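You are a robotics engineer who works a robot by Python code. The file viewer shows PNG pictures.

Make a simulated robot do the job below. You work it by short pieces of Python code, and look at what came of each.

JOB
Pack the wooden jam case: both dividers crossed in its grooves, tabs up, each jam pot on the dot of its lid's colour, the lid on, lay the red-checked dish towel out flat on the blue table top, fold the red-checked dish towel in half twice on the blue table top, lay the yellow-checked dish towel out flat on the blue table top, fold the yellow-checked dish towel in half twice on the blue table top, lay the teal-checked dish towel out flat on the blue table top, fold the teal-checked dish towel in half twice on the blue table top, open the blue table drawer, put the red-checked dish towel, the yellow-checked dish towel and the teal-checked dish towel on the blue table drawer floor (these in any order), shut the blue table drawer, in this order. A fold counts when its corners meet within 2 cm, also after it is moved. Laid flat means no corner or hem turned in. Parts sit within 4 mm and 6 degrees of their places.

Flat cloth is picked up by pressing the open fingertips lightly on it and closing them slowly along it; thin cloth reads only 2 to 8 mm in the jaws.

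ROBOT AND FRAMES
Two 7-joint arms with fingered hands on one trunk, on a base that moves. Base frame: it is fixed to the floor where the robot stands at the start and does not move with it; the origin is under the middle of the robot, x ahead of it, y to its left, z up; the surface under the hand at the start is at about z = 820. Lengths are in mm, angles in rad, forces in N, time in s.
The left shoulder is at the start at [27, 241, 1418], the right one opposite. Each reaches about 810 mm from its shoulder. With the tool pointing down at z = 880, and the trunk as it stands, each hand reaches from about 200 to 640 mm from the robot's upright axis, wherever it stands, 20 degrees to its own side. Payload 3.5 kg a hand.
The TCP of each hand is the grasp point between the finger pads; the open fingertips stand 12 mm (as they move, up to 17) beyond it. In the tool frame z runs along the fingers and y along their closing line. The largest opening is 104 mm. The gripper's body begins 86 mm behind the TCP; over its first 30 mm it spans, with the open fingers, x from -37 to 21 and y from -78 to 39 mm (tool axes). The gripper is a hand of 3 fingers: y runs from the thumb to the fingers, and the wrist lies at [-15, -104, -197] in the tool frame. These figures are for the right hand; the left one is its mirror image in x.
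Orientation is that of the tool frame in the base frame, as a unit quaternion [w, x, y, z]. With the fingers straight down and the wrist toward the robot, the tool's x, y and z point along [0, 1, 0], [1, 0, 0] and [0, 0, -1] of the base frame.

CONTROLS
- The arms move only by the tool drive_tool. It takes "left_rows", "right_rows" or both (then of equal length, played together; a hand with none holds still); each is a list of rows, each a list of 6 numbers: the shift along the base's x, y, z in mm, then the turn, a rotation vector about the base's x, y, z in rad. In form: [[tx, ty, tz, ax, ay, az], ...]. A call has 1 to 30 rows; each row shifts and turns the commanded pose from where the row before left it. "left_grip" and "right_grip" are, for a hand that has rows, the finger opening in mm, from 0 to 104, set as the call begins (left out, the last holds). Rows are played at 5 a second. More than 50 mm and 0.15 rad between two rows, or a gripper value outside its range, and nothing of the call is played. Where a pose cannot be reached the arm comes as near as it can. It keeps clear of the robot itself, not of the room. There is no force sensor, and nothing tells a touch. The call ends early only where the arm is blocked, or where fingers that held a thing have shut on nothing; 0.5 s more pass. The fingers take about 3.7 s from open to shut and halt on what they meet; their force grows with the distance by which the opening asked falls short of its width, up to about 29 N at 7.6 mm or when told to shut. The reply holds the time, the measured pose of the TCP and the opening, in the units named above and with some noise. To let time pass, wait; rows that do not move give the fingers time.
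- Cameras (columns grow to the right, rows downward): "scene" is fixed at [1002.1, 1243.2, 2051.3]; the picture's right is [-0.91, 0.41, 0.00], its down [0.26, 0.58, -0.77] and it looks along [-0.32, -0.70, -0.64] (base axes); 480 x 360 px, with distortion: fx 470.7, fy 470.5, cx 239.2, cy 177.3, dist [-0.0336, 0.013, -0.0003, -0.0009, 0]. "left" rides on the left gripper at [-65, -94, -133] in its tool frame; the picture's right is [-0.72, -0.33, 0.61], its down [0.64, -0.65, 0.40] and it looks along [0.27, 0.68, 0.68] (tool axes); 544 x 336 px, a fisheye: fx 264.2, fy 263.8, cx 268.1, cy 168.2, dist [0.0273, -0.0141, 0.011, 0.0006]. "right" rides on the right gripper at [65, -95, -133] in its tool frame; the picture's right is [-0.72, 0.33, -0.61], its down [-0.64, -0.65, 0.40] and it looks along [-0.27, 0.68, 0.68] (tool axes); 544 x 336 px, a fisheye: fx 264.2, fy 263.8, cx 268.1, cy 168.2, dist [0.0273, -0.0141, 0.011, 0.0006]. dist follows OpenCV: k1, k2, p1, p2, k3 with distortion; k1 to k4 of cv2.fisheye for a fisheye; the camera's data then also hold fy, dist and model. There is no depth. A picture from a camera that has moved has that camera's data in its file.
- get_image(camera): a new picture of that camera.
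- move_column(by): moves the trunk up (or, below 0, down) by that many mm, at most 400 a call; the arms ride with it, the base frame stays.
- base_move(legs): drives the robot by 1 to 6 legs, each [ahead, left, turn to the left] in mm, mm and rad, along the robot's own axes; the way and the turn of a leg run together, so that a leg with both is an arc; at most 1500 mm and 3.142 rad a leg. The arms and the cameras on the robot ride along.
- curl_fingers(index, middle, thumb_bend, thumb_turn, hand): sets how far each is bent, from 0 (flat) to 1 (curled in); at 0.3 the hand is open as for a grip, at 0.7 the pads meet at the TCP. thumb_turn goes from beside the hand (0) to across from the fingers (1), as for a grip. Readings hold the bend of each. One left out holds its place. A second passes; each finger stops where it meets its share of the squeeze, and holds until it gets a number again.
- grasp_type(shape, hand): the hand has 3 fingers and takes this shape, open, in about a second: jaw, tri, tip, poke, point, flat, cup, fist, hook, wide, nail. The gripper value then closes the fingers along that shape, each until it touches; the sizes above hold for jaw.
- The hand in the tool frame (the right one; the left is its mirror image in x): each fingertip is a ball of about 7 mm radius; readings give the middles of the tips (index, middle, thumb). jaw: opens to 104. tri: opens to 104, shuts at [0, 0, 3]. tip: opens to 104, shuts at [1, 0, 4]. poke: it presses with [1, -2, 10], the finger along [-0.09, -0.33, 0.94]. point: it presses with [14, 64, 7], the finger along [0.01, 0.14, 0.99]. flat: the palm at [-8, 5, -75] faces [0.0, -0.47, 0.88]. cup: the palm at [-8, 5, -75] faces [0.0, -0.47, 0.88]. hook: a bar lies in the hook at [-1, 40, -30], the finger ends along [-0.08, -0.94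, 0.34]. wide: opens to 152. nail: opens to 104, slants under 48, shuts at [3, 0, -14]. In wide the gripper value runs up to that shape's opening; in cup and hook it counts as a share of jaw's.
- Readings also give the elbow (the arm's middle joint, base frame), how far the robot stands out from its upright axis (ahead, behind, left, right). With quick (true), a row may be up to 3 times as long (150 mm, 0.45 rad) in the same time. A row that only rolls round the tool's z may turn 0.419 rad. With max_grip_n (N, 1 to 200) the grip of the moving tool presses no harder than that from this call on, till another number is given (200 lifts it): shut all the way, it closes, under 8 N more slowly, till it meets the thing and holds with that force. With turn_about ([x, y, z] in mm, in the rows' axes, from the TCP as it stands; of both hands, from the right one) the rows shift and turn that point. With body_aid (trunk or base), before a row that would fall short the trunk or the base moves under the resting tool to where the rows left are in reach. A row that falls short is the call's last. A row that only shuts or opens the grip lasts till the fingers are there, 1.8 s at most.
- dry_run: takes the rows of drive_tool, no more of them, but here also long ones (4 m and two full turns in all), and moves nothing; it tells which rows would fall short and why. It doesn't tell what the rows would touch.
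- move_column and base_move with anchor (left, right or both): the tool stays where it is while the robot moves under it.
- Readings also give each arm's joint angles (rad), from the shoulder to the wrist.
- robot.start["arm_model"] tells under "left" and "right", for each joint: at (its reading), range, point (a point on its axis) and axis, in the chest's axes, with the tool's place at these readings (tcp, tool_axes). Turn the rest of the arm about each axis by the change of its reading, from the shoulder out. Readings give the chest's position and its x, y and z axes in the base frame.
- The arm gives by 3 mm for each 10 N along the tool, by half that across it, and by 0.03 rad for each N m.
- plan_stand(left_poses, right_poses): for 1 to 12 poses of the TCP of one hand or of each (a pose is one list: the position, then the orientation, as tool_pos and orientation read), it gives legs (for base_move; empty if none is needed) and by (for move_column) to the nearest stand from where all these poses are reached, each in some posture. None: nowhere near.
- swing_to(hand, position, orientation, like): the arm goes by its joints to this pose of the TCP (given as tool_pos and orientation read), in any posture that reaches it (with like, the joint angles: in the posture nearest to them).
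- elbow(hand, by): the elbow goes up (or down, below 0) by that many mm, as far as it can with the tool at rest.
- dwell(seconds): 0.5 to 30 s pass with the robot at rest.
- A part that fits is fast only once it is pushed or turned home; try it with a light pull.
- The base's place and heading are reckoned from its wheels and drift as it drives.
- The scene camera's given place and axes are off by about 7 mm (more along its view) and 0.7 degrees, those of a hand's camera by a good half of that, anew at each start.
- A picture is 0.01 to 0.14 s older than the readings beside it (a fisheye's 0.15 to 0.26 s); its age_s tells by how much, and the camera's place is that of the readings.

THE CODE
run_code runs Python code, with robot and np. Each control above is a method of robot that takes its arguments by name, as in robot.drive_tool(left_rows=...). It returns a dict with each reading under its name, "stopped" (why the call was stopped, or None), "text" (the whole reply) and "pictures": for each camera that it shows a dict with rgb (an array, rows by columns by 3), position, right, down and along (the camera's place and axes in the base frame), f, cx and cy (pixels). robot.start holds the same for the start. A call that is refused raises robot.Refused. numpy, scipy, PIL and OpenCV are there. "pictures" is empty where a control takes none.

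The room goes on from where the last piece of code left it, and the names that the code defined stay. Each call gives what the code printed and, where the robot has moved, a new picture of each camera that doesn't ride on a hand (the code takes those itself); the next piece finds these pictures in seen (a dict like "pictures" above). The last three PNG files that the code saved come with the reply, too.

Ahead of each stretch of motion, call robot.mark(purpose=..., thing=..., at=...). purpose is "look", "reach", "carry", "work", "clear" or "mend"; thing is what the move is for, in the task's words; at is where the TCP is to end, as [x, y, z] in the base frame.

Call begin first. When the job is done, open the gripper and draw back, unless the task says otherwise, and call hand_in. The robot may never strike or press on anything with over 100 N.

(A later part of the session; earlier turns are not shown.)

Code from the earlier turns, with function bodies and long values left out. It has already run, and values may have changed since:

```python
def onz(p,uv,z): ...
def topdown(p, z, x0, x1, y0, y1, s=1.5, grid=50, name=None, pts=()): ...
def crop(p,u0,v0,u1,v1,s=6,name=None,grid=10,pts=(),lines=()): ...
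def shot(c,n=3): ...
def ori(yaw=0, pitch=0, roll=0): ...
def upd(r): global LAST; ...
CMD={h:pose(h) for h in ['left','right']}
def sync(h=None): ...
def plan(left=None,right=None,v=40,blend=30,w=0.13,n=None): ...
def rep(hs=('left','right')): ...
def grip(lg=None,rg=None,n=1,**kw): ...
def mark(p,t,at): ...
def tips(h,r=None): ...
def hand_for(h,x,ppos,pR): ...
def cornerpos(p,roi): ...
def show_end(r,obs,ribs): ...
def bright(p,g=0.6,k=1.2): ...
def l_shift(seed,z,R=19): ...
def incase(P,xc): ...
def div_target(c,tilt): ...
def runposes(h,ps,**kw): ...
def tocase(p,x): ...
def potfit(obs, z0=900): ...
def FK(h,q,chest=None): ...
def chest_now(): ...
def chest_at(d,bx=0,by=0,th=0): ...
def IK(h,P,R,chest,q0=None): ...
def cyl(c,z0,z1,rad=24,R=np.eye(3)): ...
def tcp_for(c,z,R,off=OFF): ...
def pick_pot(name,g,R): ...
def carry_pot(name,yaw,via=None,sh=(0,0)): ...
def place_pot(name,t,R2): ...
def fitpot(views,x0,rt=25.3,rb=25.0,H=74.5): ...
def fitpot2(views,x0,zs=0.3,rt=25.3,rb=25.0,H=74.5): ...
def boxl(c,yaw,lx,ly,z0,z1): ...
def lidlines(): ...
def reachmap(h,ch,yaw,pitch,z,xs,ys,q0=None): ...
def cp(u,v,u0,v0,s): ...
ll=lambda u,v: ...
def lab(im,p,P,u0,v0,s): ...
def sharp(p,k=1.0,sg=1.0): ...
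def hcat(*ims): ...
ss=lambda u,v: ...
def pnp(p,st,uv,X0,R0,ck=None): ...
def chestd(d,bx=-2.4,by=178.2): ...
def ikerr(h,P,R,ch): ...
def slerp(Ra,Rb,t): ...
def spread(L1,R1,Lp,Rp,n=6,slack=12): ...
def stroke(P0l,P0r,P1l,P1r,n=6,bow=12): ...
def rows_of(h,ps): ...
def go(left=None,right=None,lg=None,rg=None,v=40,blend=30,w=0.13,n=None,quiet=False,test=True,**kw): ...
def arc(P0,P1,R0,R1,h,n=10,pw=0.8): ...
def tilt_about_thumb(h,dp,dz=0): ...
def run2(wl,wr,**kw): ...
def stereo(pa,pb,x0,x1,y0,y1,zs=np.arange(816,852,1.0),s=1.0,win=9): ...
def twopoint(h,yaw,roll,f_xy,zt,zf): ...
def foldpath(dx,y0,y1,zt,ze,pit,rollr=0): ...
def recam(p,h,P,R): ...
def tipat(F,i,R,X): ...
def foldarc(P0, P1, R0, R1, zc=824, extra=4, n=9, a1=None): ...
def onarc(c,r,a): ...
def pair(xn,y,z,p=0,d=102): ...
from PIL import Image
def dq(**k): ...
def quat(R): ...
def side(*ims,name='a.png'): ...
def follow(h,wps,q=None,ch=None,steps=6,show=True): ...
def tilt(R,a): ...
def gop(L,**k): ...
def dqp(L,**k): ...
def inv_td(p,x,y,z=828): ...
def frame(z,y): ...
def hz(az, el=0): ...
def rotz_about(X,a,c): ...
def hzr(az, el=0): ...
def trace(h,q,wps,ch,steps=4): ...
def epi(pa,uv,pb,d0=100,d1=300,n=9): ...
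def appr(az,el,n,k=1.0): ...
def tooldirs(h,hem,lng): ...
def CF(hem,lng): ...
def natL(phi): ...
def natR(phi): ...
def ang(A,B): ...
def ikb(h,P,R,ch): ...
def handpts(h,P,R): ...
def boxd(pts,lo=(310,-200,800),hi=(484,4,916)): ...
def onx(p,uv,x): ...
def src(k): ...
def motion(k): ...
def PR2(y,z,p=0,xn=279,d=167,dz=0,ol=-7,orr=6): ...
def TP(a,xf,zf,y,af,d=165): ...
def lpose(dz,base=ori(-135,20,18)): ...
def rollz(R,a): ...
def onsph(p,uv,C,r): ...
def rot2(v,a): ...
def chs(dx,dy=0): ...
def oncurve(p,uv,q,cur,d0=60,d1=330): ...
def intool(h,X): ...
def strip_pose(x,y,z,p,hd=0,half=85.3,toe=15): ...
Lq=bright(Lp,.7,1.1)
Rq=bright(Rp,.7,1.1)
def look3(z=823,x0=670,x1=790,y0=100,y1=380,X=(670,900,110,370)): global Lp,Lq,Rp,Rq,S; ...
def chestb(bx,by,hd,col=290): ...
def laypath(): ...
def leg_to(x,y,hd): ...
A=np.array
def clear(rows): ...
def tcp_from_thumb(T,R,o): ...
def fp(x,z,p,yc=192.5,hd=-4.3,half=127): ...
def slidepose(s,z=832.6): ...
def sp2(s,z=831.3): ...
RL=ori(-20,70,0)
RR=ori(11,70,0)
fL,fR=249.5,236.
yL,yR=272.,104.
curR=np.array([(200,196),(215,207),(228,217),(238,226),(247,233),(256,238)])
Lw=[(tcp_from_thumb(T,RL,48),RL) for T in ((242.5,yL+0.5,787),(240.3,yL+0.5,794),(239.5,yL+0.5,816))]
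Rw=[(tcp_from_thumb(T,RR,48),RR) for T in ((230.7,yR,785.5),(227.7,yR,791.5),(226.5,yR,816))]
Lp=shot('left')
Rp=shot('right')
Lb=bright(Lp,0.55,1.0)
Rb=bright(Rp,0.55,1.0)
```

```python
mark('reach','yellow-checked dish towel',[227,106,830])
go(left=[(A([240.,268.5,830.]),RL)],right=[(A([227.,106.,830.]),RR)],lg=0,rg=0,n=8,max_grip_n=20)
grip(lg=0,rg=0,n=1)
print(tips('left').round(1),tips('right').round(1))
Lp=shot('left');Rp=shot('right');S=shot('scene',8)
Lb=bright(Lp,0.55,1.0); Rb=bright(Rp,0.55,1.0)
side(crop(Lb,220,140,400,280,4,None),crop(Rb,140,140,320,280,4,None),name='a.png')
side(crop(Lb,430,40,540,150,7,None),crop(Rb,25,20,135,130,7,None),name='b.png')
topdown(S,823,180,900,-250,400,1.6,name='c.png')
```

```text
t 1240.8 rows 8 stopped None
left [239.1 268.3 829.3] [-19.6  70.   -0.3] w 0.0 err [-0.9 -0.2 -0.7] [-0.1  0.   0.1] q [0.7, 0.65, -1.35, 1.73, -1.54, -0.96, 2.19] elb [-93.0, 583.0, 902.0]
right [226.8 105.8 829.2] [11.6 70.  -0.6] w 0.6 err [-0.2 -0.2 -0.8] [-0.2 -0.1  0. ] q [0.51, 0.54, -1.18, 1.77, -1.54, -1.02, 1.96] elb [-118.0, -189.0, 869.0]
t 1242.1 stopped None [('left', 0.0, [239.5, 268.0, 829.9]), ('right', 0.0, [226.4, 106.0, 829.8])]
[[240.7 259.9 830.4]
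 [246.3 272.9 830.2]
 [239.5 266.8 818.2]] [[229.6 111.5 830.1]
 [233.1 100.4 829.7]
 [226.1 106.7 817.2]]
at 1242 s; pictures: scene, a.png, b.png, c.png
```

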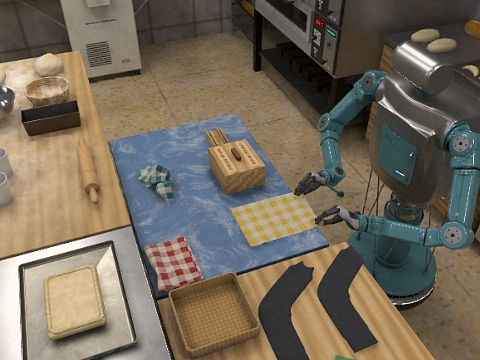

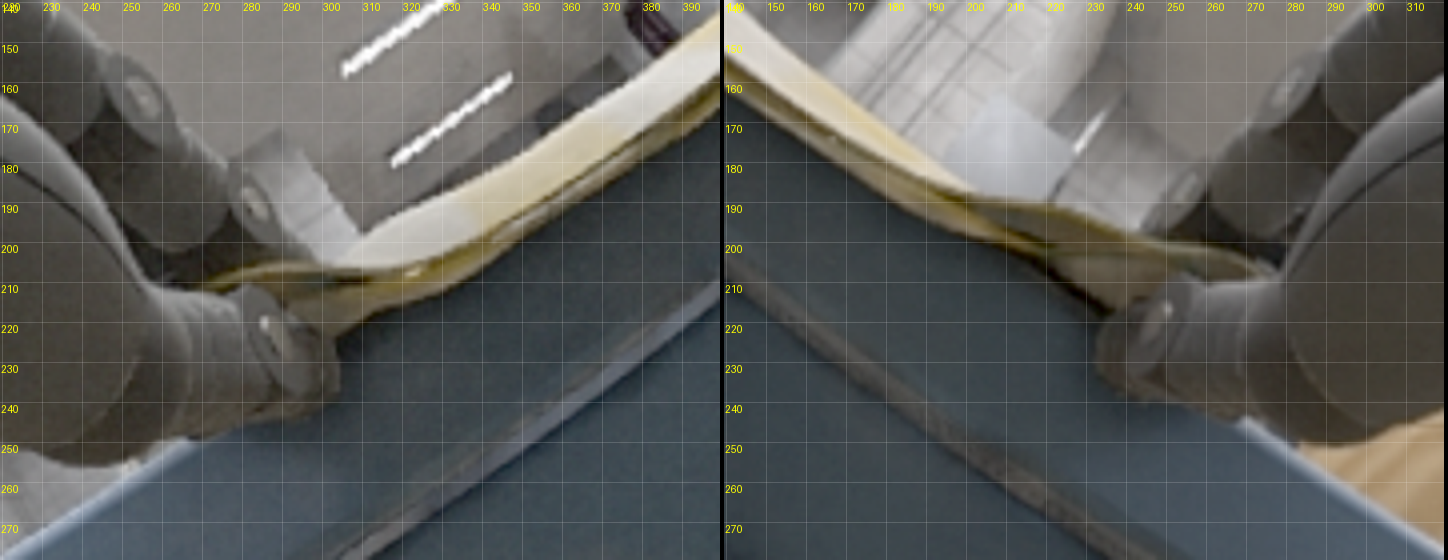

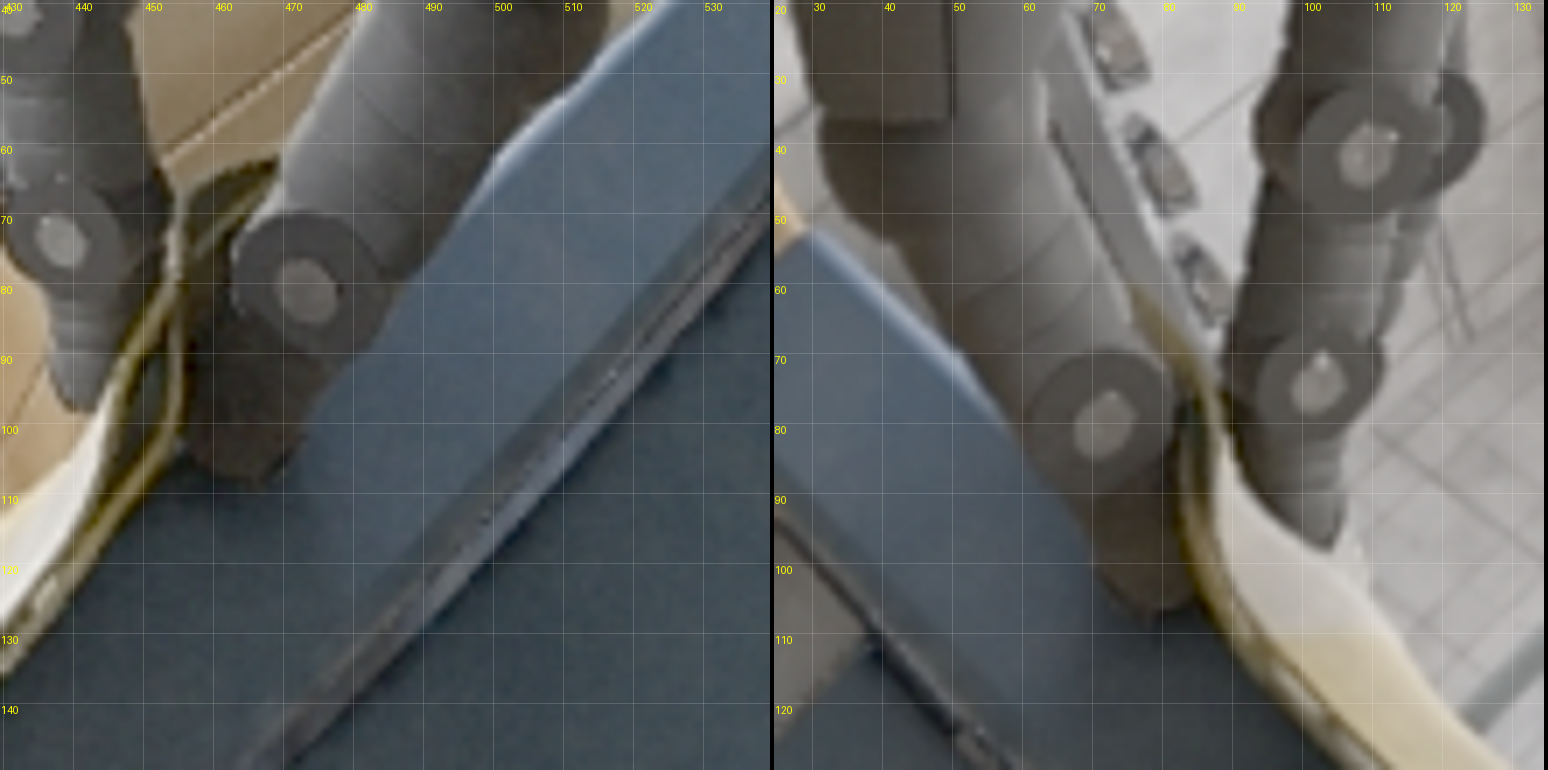

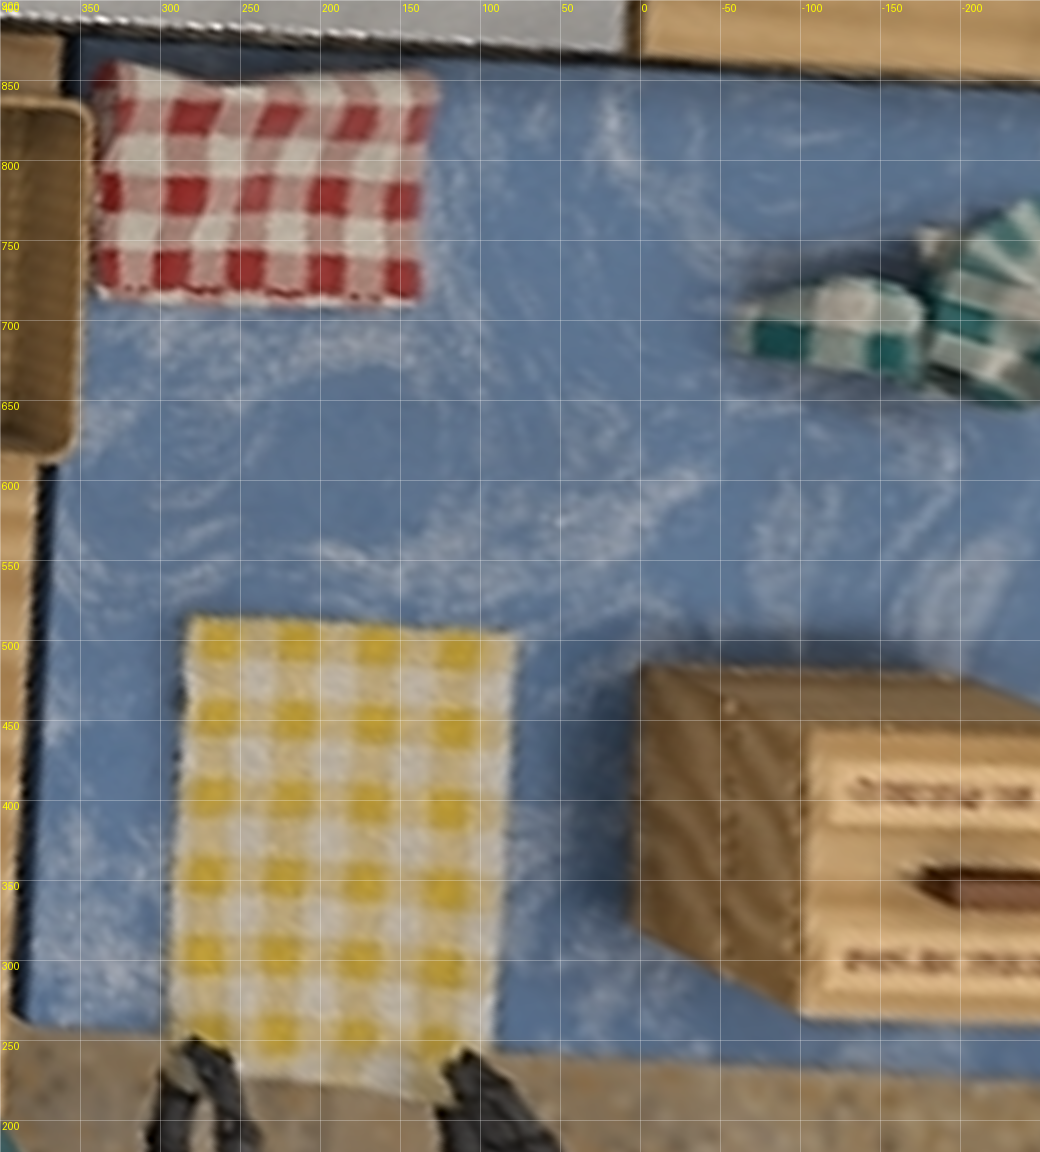

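```python
HF=83.8
W=[strip_pose(232,187,850,66,-4.4,82),strip_pose(218,180,940,50,-4,HF),strip_pose(180,165,1050,30,-4,HF),strip_pose(163,155,1098,20,-4,HF)]
W2=[strip_pose(196,152,1044,16,-4,HF),strip_pose(300,146,1022,25,-4,HF),strip_pose(400,140,965,30,-4,HF),strip_pose(492,134,935,33,-4,HF)]
print(dq(left=[a for a,b in W+W2],right=[b for a,b in W+W2],v=35))
ql=follow('left',[a for a,b in W+W2]);qr=follow('right',[b for a,b in W+W2])
rows,end=plan([a for a,b in W+W2],[b for a,b in W+W2],35,15,0.13,None); print(clear(rows))
ch=chest_now(); ch2=(ch[0]+A([135,-8,0]),ch[1])
W3=[strip_pose(627,126,935,33,-4,HF),strip_pose(630,126,1015,33,-4,HF),strip_pose(632,126,925,31,-4,HF),strip_pose(572,130,888,27,-4,HF),strip_pose(540,132,862,25,-4,HF),strip_pose(535,132,843,27,-4,HF)]
for h,q,i in (('left',ql,0),('right',qr,1)):
    for o in trace(h,q,[w[i] for w in W3],ch2): print(h,o[0],round(o[1],1),o[2].round())
print([round(boxd(handpts('right',*w[1]))) for w in W3])
```

```text
right hand would fall short: row 6, 7, 8, 9 (row 6: joint 4 at its end (1 is at the shoulder); short by 12.0 mm and 0.035 rad; another posture of the arm reaches the last pose; with body_aid the robot
   [238.29 268.76 850.  ] [ 0.69  0.67 -1.3   1.86 -1.36 -0.95  2.1 ] 0.0 [-96. 589. 905.]
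   [223.85 263.6  940.  ] [ 0.92  0.76 -1.24  2.3  -0.52 -1.11  1.54] 0.0 [-58. 611. 952.]
   [ 185.85  248.6  1050.  ] [ 1.34  0.6  -0.99  2.46  0.41 -1.65  1.33] 0.0 [  25.  575. 1031.]
   [ 168.85  238.6  1098.  ] [ 1.53  0.46 -0.85  2.35  0.76 -1.86  1.34] 0.0 [  55.  540. 1076.]
   [ 201.85  235.6  1044.  ] [ 1.41  0.49 -0.92  2.25  0.68 -1.71  1.28] 0.0 [  44.  548. 1045.]
   [ 305.85  229.6  1022.  ] [ 1.36  0.47 -1.    1.94  0.45 -1.33  1.14] 0.0 [  41.  541. 1028.]
   [405.85 223.6  965.  ] [ 1.31  0.35 -1.05  1.49  0.31 -0.92  1.07] 0.0 [  48.  507. 1010.]
   [497.85 217.6  935.  ] [ 1.42  0.11 -1.1   0.82  0.36 -0.49  0.93] 0.0 [  69.  433. 1034.]
   [225.71 105.24 850.  ] [ 0.49  0.54 -1.13  1.89 -1.39 -1.03  1.88] 0.0 [-121. -189.  868.]
   [212.15  96.4  940.  ] [ 0.65  0.6  -1.02  2.35 -0.63 -1.24  1.32] 0.0 [ -84. -208.  896.]
   [ 174.15   81.4  1050.  ] [ 1.1   0.36 -0.68  2.48  0.22 -1.98  1.02] 19.9 [  27. -146.  963.]
   [ 157.15   71.4  1098.  ] [ 1.53  0.6  -0.79  2.47  0.82 -1.98  1.45] 15.5 [  45. -210. 1084.]
   [ 190.15   68.4  1044.  ] [ 1.39  0.67 -0.86  2.39  0.72 -1.8   1.38] 0.0 [  27. -226. 1049.]
   [ 294.15   62.4  1022.  ] [ 1.31  0.68 -0.95  2.11  0.45 -1.42  1.23] 0.0 [  20. -226. 1030.]
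   [394.15  56.4  965.  ] [ 1.25  0.58 -1.01  1.69  0.27 -1.02  1.17] 0.0 [  27. -200. 1007.]
   [486.15  50.4  935.  ] [ 1.32  0.39 -1.05  1.15  0.24 -0.66  1.09] 0.0 [  54. -147. 1014.]
([114, 113, 114, 117, 131, 152, 177, 204, 229, 205, 172, 147, 128, 109, 89, 73, 58, 47, 39, 32, 28], [66, 60, 61, 62, 63, 63, 63, 63, 63, 63, 63, 63, 63, 63, 63, 63, 63, 63, 63, 63, 63])
left [ 1.56  0.12 -1.09  0.86  0.53 -0.62  0.84] 0.0 [ 214.  430. 1074.]
left [ 1.45  0.07 -1.11  0.71  0.46 -0.45  0.86] 0.0 [ 206.  412. 1041.]
left [ 1.28  0.24 -1.09  1.15  0.31 -0.68  1.02] 0.0 [185. 464. 996.]
left [ 1.19  0.3  -1.09  1.3   0.26 -0.75  1.07] 0.0 [170. 481. 975.]
left [ 1.13  0.3  -1.08  1.3   0.15 -0.71  1.12] 0.0 [160. 481. 960.]
right [ 1.47  0.4  -1.04  1.19  0.41 -0.78  0.99] 0.0 [ 201. -159. 1055.]
right [ 1.34  0.36 -1.06  1.09  0.3  -0.64  1.05] 0.0 [ 193. -147. 1017.]
right [ 1.2   0.48 -1.05  1.4   0.24 -0.8   1.15] 0.0 [ 166. -181.  988.]
right [ 1.12  0.52 -1.05  1.52  0.19 -0.86  1.21] 0.0 [ 150. -193.  972.]
right [ 1.06  0.52 -1.04  1.52  0.09 -0.82  1.26] 0.0 [ 140. -193.  958.]
[47, 122, 46, 2, 0, 0]
at 1242 s; pictures: scene
```

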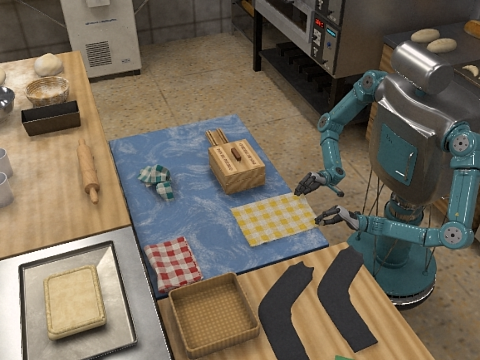

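```python
W=[strip_pose(232,187,850,66,-4.4,82),strip_pose(232,189,940,46,-4,HF),strip_pose(210,193,1040,24,-4,HF),strip_pose(195,197,1108,16,-4,HF)]
W2=[strip_pose(196,198,1044,14,-4,HF),strip_pose(300,194,1022,25,-4,HF),strip_pose(400,189,965,30,-4,HF),strip_pose(488,184,935,33,-4,HF)]
print(dq(left=[a for a,b in W+W2],right=[b for a,b in W+W2],v=35))
ql=follow('left',[a for a,b in W+W2]);qr=follow('right',[b for a,b in W+W2])
W3=[strip_pose(627,178,935,33,-4,HF),strip_pose(630,178,1015,33,-4,HF),strip_pose(632,178,925,31,-4,HF),strip_pose(572,181,888,27,-4,HF),strip_pose(540,183,862,25,-4,HF),strip_pose(535,183,843,27,-4,HF)]
print([round(boxd(handpts('right',*w[1]))) for w in W3])
```

```text
every row is in reach
   [238.29 268.76 850.  ] [ 0.69  0.67 -1.3   1.86 -1.36 -0.95  2.1 ] 0.0 [-96. 589. 905.]
   [237.85 272.6  940.  ] [ 0.99  0.78 -1.23  2.28 -0.37 -1.09  1.53] 0.0 [-49. 618. 969.]
   [ 215.85  276.6  1040.  ] [ 1.43  0.73 -1.02  2.34  0.61 -1.47  1.33] 0.0 [  10.  609. 1059.]
   [ 200.85  280.6  1108.  ] [ 1.64  0.66 -0.9   2.22  0.97 -1.65  1.28] 0.0 [  31.  593. 1110.]
   [ 201.85  281.6  1044.  ] [ 1.49  0.71 -0.97  2.27  0.85 -1.56  1.3 ] 0.0 [  18.  604. 1074.]
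   [ 305.85  277.6  1022.  ] [ 1.4   0.66 -1.05  1.99  0.56 -1.22  1.17] 0.0 [  21.  590. 1048.]
   [405.85 272.6  965.  ] [ 1.34  0.51 -1.11  1.55  0.4  -0.84  1.08] 0.0 [  36.  549. 1023.]
   [493.85 267.6  935.  ] [ 1.42  0.27 -1.16  0.95  0.46 -0.47  0.94] 0.0 [  64.  480. 1035.]
   [225.71 105.24 850.  ] [ 0.49  0.54 -1.13  1.89 -1.39 -1.03  1.88] 0.0 [-121. -189.  868.]
   [226.15 105.4  940.  ] [ 0.72  0.56 -1.01  2.31 -0.5  -1.28  1.28] 0.0 [ -66. -196.  899.]
   [ 204.15  109.4  1040.  ] [ 1.1   0.32 -0.71  2.37  0.23 -1.92  1.05] 0.0 [  30. -133.  962.]
   [ 189.15  113.4  1108.  ] [ 1.58  0.44 -0.84  2.24  0.78 -1.98  1.4 ] 0.0 [  69. -163. 1091.]
   [ 190.15  114.4  1044.  ] [ 1.43  0.49 -0.92  2.3   0.67 -1.89  1.43] 0.0 [  55. -177. 1051.]
   [ 294.15  110.4  1022.  ] [ 1.37  0.54 -1.03  2.05  0.39 -1.49  1.3 ] 0.0 [  44. -188. 1034.]
   [394.15 105.4  965.  ] [ 1.31  0.46 -1.1   1.64  0.21 -1.08  1.25] 0.0 [  45. -168. 1013.]
   [482.15 100.4  935.  ] [ 1.36  0.29 -1.12  1.12  0.17 -0.71  1.21] 0.0 [  64. -118. 1019.]
[62, 128, 61, 43, 37, 17]
at 1242 s; pictures: scene
```

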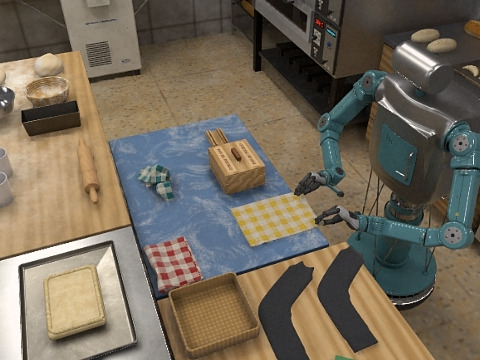

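```python
W=[strip_pose(232,187,850,66,-4.4,82),strip_pose(232,190,940,46,-4,HF),strip_pose(210,197,1040,24,-4,HF),strip_pose(195,204,1108,16,-4,HF)]
mark('carry','yellow-checked dish towel',[190,120,1108])
gop(W,v=24,blend=20)
Lp=shot('left',1);Rp=shot('right',1);S=shot('scene',1)
side(Image.fromarray(Lp['rgb']),Image.fromarray(Rp['rgb']),name='b.png')
crop(S,260,90,400,260,6,'c.png')
```

```text
t 1245.2 rows 14 stopped None
left [ 200.4  286.4 1107.3] [ -4.   16.1 -15. ] w 0.0 err [-0.4 -1.2 -0.7] [-0.1 -0.1  0. ] q [1.61, 0.67, -0.87, 2.22, 0.97, -1.66, 1.26] elb [28.0, 595.9, 1105.0]
right [ 188.4  119.9 1107.8] [-4.1 16.  14.8] w 0.0 err [-0.8 -0.5 -0.2] [-0.2  0.1 -0.2] q [1.57, 0.39, -0.82, 2.24, 0.75, -2.01, 1.38] elb [73.0, -151.0, 1087.0]
at 1246 s; pictures: scene, b.png, c.png
```

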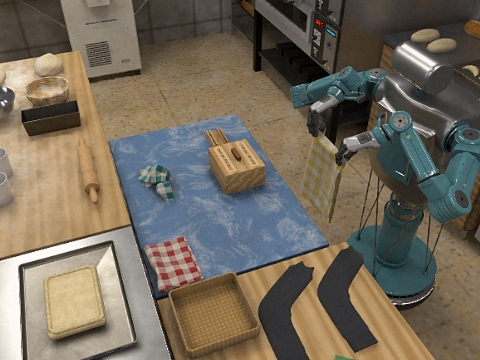

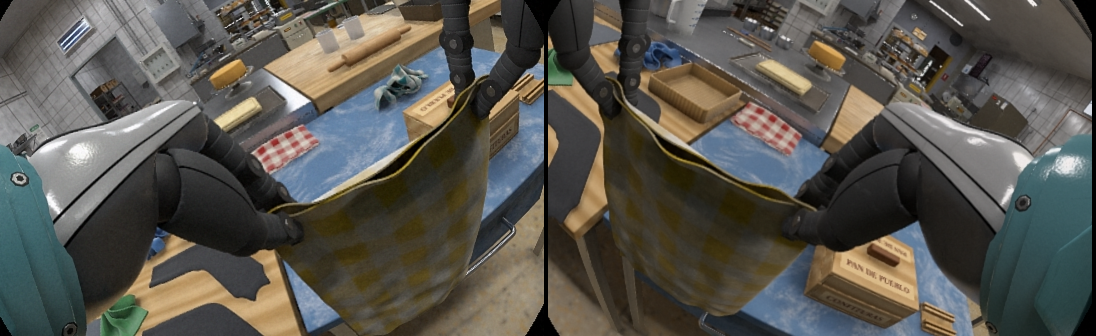

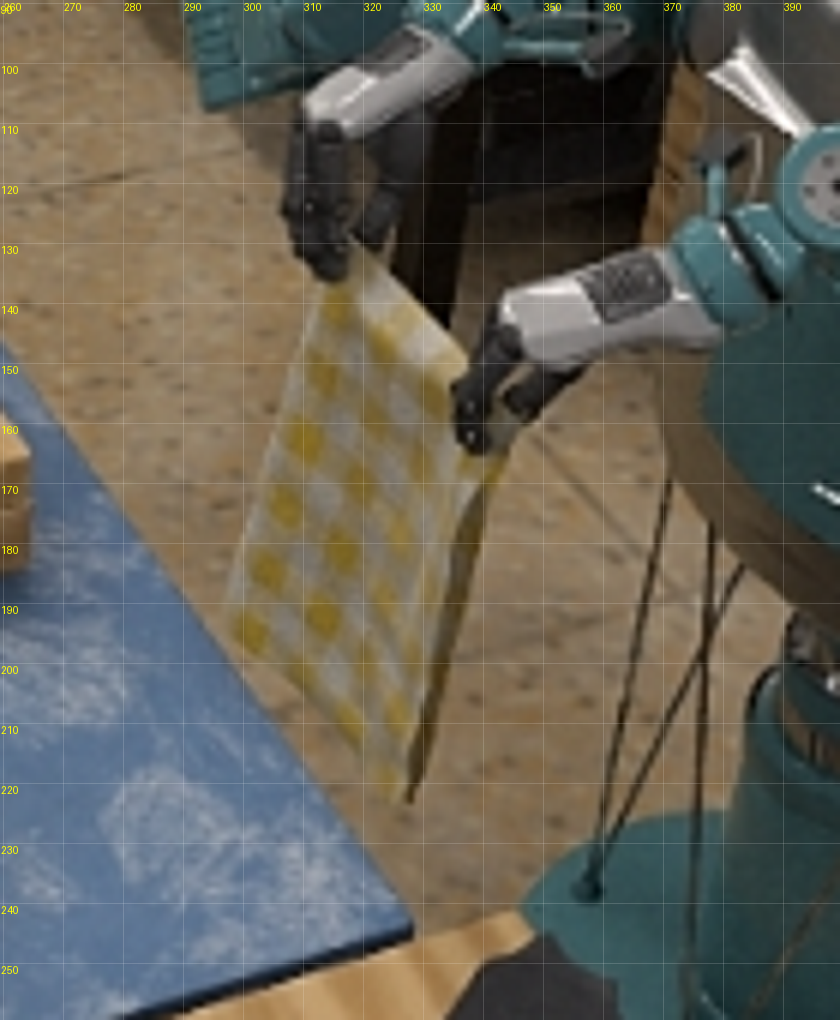

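```python
S=shot('scene',1); print([np.round(x) for x in epi(S,(327,223),None,1700,1800,5)], [onz(S,(327,223),835).round(),onz(S,(296,196),835).round()])
W2=[strip_pose(196,205,1044,14,-4,HF),strip_pose(300,201,1022,25,-4,HF),strip_pose(400,196,965,30,-4,HF),strip_pose(488,191,935,33,-4,HF)]
print(dq(left=[a for a,b in W2],right=[b for a,b in W2],v=16))
b=onz(S,(327,223),835); assert b[0]<238
mark('carry','yellow-checked dish towel',[620,100,935])
gop(W2,v=16,blend=12)
Lp=shot('left',2);Rp=shot('right',2);S=shot('scene',3)
side(Image.fromarray(Lp['rgb']),Image.fromarray(Rp['rgb']),name='b.png')
crop(S,200,130,360,270,6,'c.png')
```

```text
[array([237., 328., 864.]), array([226., 314., 846.]), array([214., 300., 828.]), array([203., 287., 811.]), array([192., 273., 793.])] [array([219., 306., 835.]), array([249., 132., 835.])]
every row is in reach
t 1253.5 rows 26 stopped None
left [494.3 273.3 934.3] [ -4.1  33.  -15.2] w 0.0 err [ 0.5 -1.3 -0.7] [-0.1  0.  -0.2] q [1.39, 0.27, -1.09, 0.96, 0.48, -0.48, 0.86] elb [62.0, 481.0, 1028.0]
right [482.  106.5 934.7] [-3.9 32.9 14.8] w 0.0 err [-0.2 -0.9 -0.3] [-0.2  0.1  0. ] q [1.43, 0.3, -1.26, 1.12, 0.19, -0.71, 1.32] elb [70.0, -120.0, 1035.0]
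at 1254 s; pictures: scene, b.png, c.png
```

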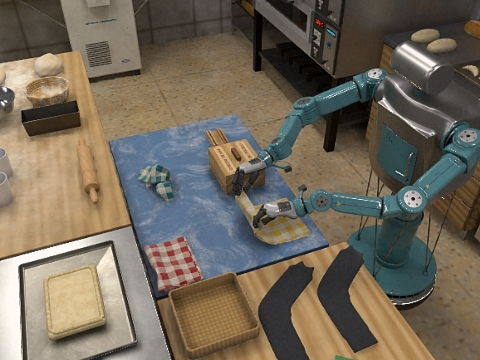

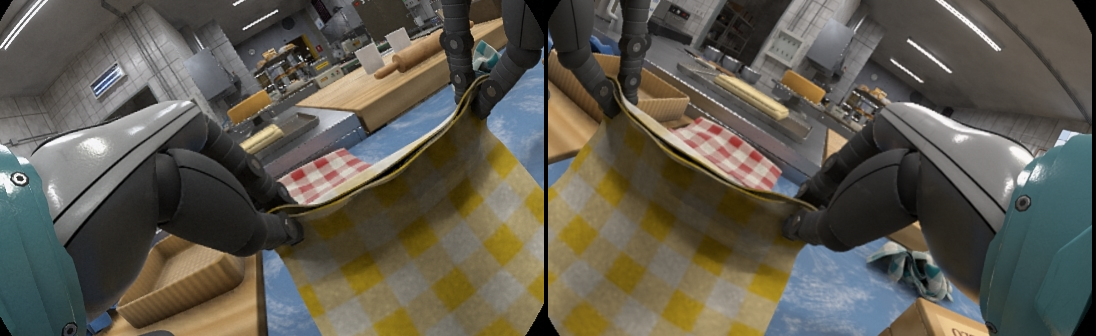

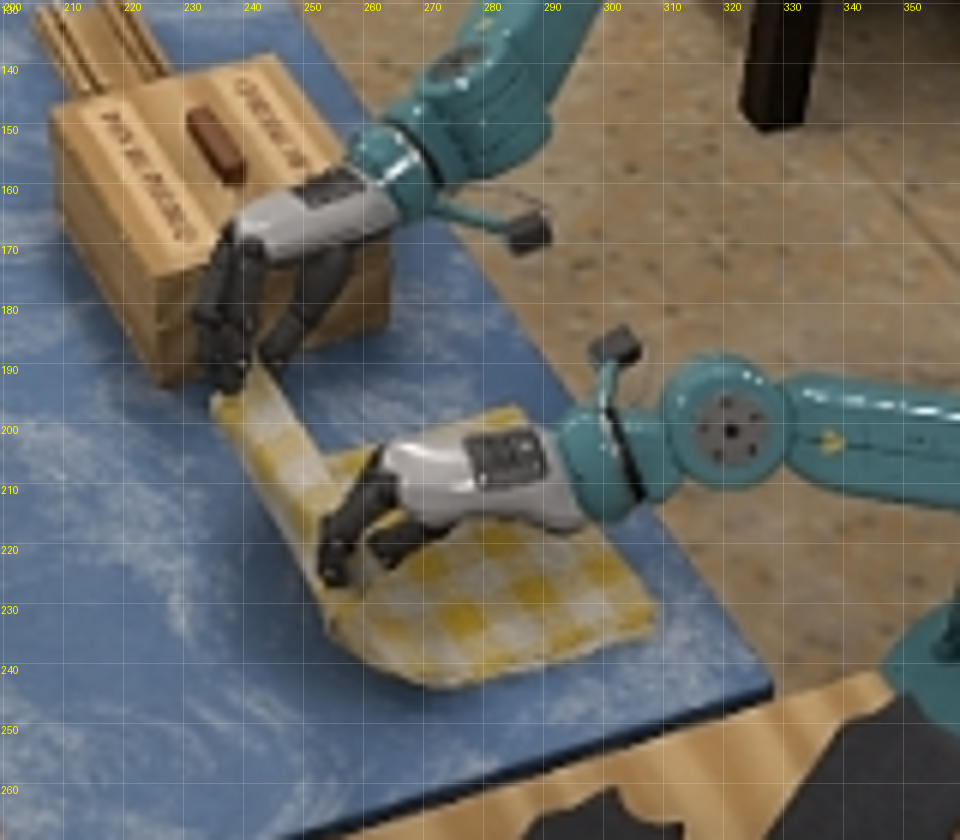

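```python
r=upd(robot.base_move(legs=[[142,-9,0]])); print(r['stopped'],r['robot x, y, heading']); sync(); rep()
c=(CMD['left'][0]+CMD['right'][0])/2; print(c)
W=[strip_pose(c[0]+3,c[1]-0.5,1015,33,-4,HF)]
mark('work','yellow-checked dish towel',W[0][1][0])
gop(W,v=14)
Lp=shot('left');Rp=shot('right');S=shot('scene',4)
side(Image.fromarray(Lp['rgb']),Image.fromarray(Rp['rgb']),name='b.png')
topdown(S,823,400,720,0,360,2.5,name='c.png')
```

```text
None [-168.5, 172.6, 0.021]
left [633.3 268.7 934.4] [ -3.8  33.  -15.1] w 0.0 err [0. 0. 0.] [0. 0. 0.] q [1.39, 0.27, -1.09, 0.96, 0.47, -0.48, 0.86] elb [200.0, 475.0, 1027.0]
right [621.6 102.  934.9] [-3.7 32.9 14.8] w 0.0 err [0. 0. 0.] [0. 0. 0.] q [1.43, 0.3, -1.26, 1.12, 0.19, -0.71, 1.33] elb [210.0, -126.0, 1035.0]
[627.45 185.35 934.65]
t 1258.1 rows 8 stopped None
left [ 635.9  269.1 1014.8] [ -3.8  32.9 -15.2] w 0.0 err [-0.4  0.7 -0.2] [-0.2  0.1  0. ] q [1.52, 0.29, -1.07, 1.01, 0.62, -0.62, 0.77] elb [210.0, 480.0, 1066.0]
right [ 624.4  101.  1013.6] [-3.7 32.9 14.8] w 0.0 err [-0.2 -0.3 -1.4] [-0.1  0.2  0.2] q [1.57, 0.32, -1.24, 1.16, 0.38, -0.81, 1.2] elb [220.0, -131.0, 1076.0]
at 1258 s; pictures: scene, b.png, c.png
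```

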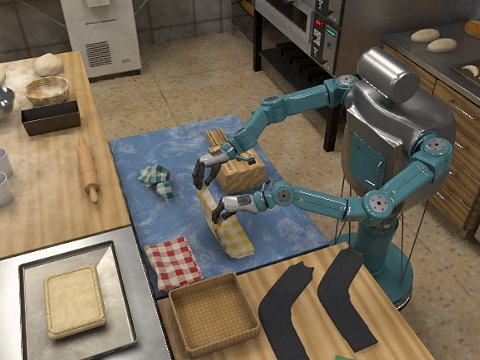

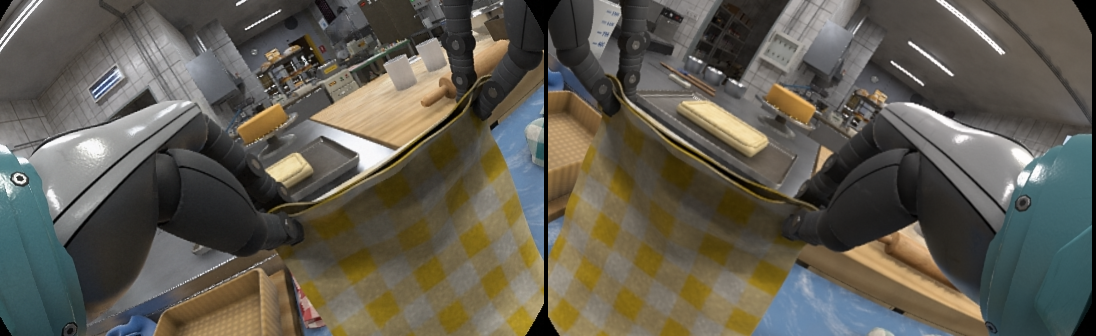

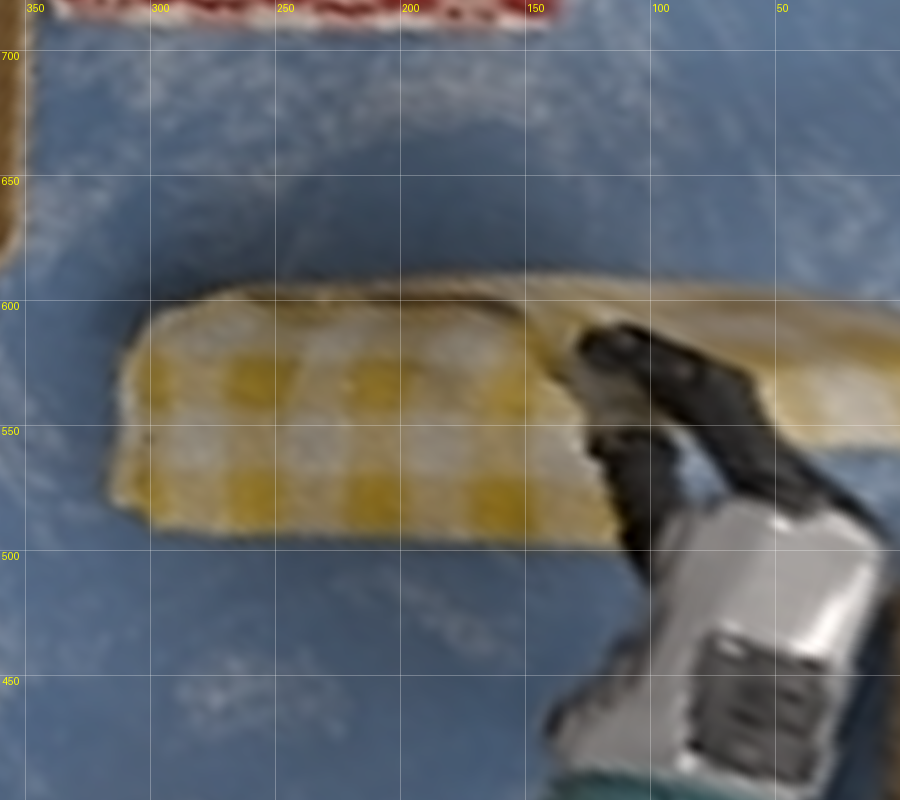

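```python
W=[strip_pose(633,185,958,32,-3.5,HF),strip_pose(636,185,920,31,-3.5,HF),strip_pose(578,188,888,27,-3.5,HF),strip_pose(547,190,862,25,-3,HF)]
print(dq(left=[a for a,b in W],right=[b for a,b in W],v=14))
mark('work','yellow-checked dish towel',[528,107,843])
gop(W,v=14,blend=10)
look3(823,470,600,60,340,(470,700,60,350))
```

```text
every row is in reach
t 1261.9 rows 16 stopped None
left [551.3 273.8 862.1] [ -3.1  25.2 -14.9] w 0.0 err [-0.1  0.1  0.1] [ 0.1 -0.2 -0.1] q [1.18, 0.43, -1.07, 1.37, 0.33, -0.71, 1.03] elb [162.0, 523.0, 977.0]
right [542.9 105.9 860.8] [-3.1 25.  14.8] w 0.0 err [ 0.3 -0.4 -1.2] [-0.1  0.  -0.1] q [1.27, 0.43, -1.27, 1.44, 0.17, -0.89, 1.4] elb [185.0, -163.0, 996.0]
at 1262 s; pictures: scene, a.png, b.png
```

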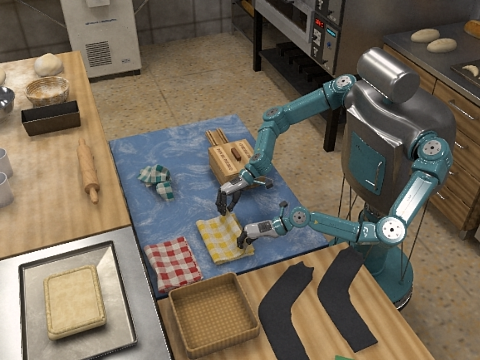

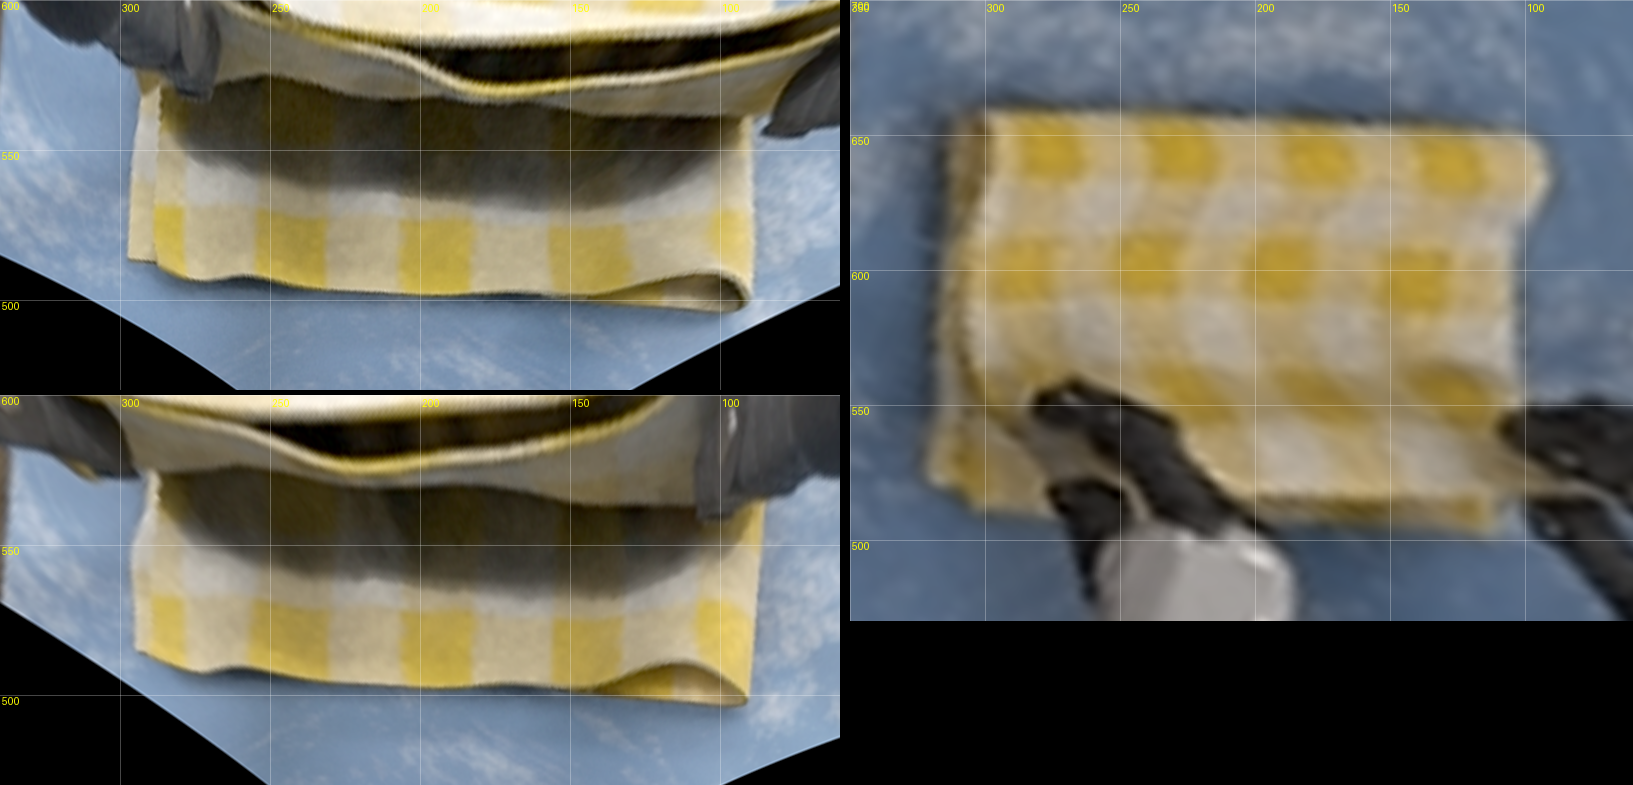

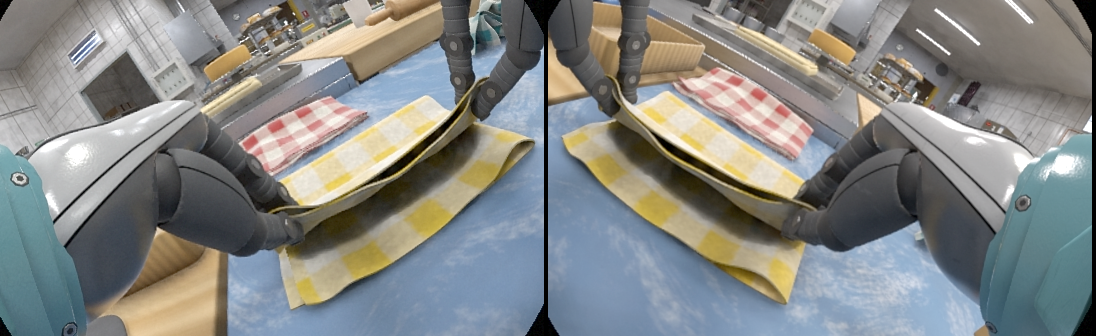

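```python
RLf=ori(-4,27,-15); RRf=ori(-4,27,15)
go(left=[(A([543,272.5,851.]),RLf),(A([539,272,843.]),RLf)],right=[(A([532,106,851.]),RRf),(A([526,106.3,843.5]),RRf)],v=7,blend=4)
look3(823,470,600,60,340,(470,700,60,350))
Lb=bright(Lp,0.7,1.1); Rb=bright(Rp,0.7,1.1)
side(crop(Lb,230,170,370,300,5,None),crop(Rb,170,170,310,300,5,None),name='c.png')
```

```text
t 1263.2 rows 5 stopped None
left [539.2 272.3 843.4] [ -4.  27. -15.] w 0.0 err [0.2 0.3 0.4] [-0. -0. -0.] q [1.1, 0.45, -1.05, 1.41, 0.24, -0.67, 1.06] elb [149.0, 527.0, 961.0]
right [526.1 106.1 842.8] [-3.8 27.1 14.7] w 0.0 err [ 0.1 -0.2 -0.7] [-0.3 -0.1  0. ] q [1.19, 0.44, -1.27, 1.51, 0.03, -0.92, 1.47] elb [172.0, -167.0, 977.0]
at 1263 s; pictures: scene, a.png, b.png, c.png
```

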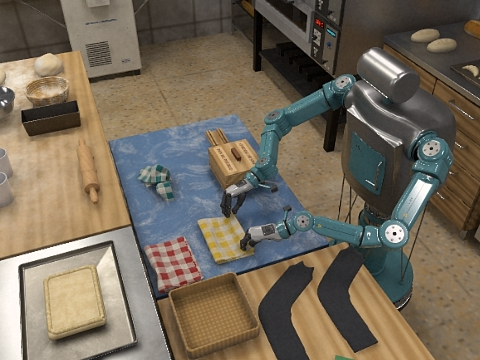

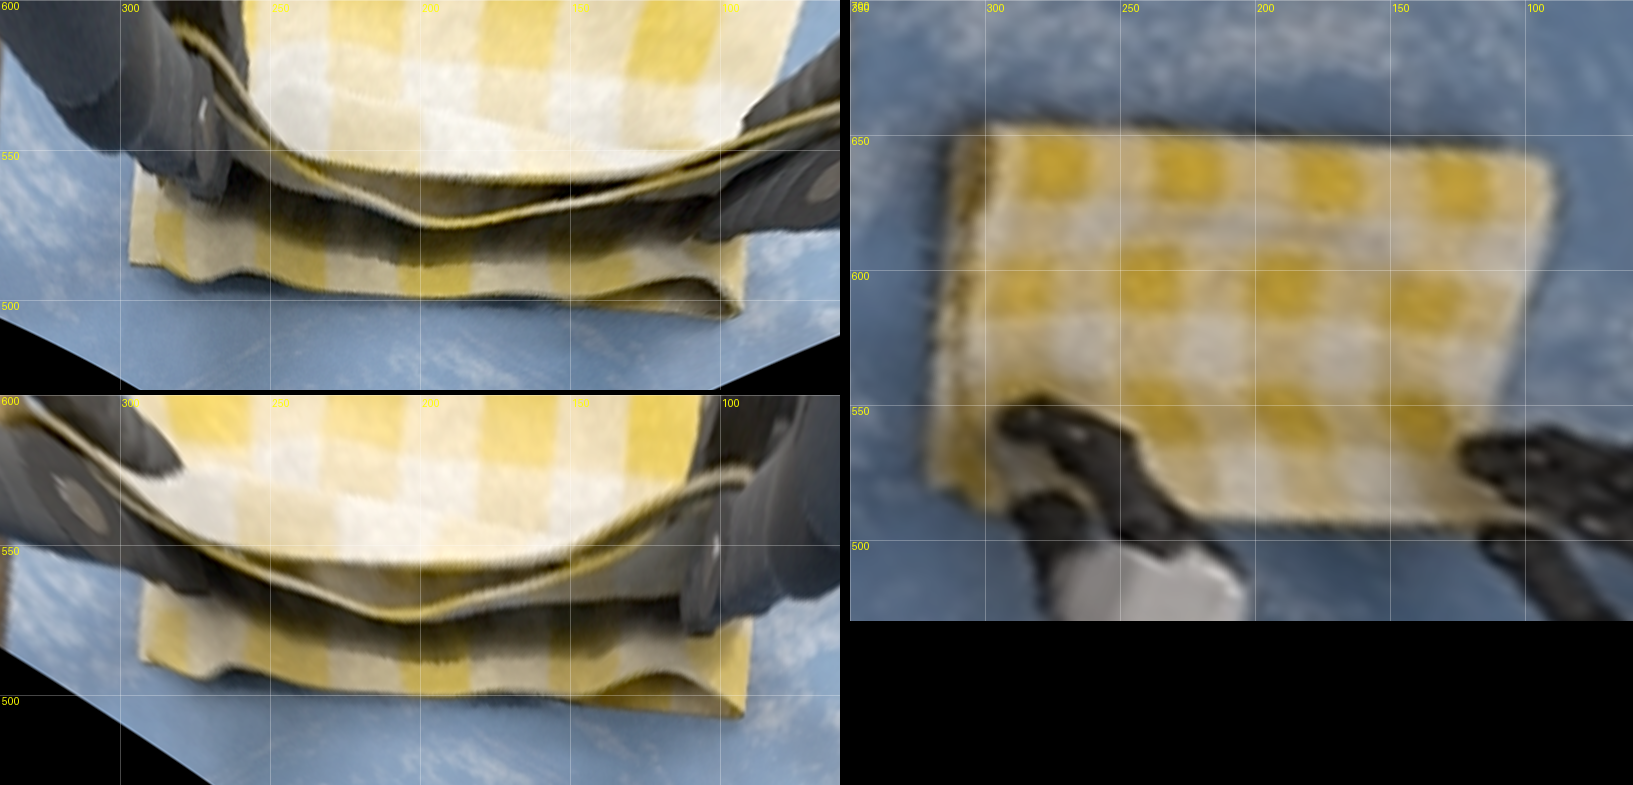

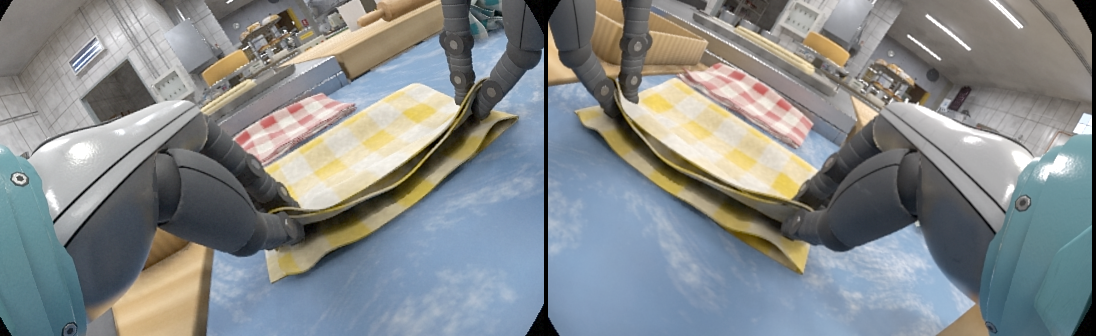

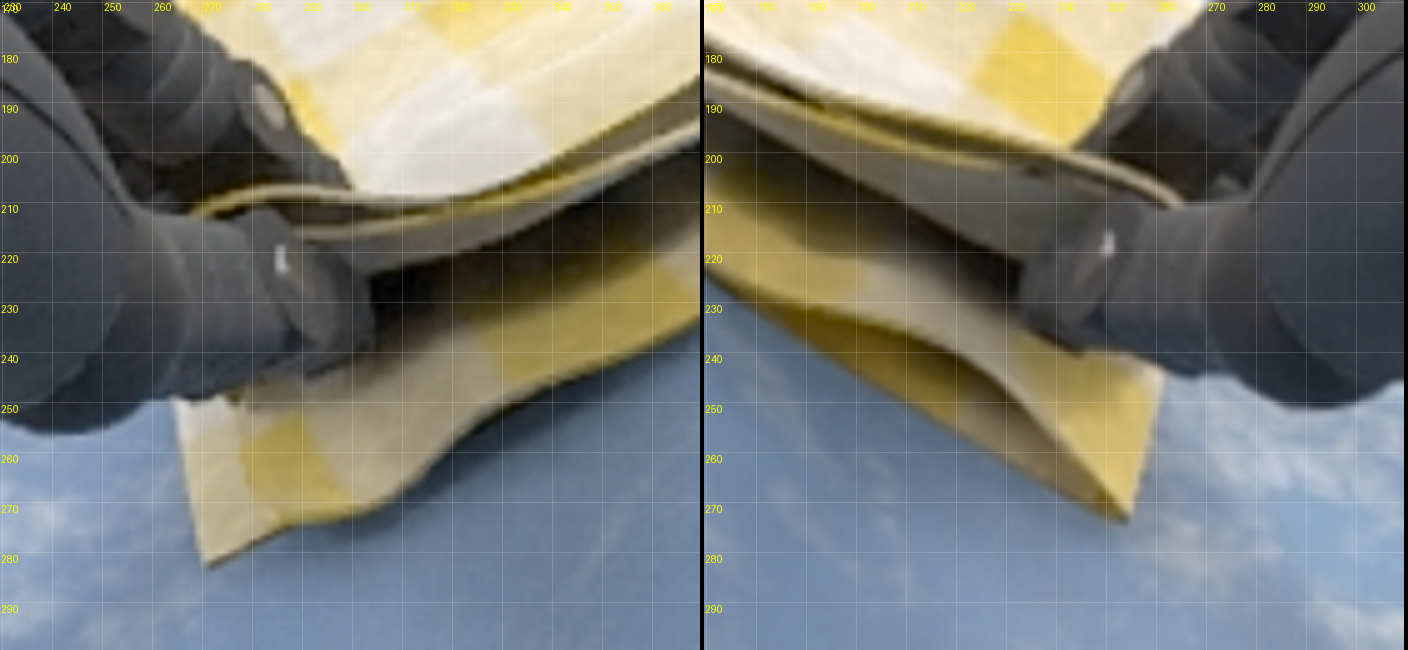

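```python
mark('clear','yellow-checked dish towel',[495,103,885])
go(left=[(A([537.5,272,847.5]),RLf)],right=[(A([524.5,106.3,847.5]),RRf)],lg=22,rg=22,n=4,quiet=True)
go(left=[(A([525,275,866.]),RLf),(A([505,275,885.]),RLf)],right=[(A([512,104,866.]),RRf),(A([493,105,885.]),RRf)],v=10,blend=5)
look3(826,470,600,60,340,(470,700,60,350))
side(crop(Lq,265,240,345,336,8,None),crop(Rq,0,110,90,206,8,None),name='c.png')
```

```text
t 1266.7 rows 7 stopped None
left [504.8 275.1 885.4] [ -4.   26.9 -15. ] w 21.2 err [-0.2  0.1  0.4] [ 0.   0.1 -0.1] q [1.1, 0.54, -1.02, 1.66, 0.27, -0.85, 1.08] elb [140.0, 553.0, 967.0]
right [493.3 104.9 884.1] [-3.8 27.1 14.7] w 23.5 err [ 0.3 -0.1 -0.9] [-0.3 -0.1  0. ] q [1.23, 0.52, -1.26, 1.74, 0.09, -1.08, 1.46] elb [170.0, -189.0, 989.0]
at 1267 s; pictures: scene, a.png, b.png, c.png
```

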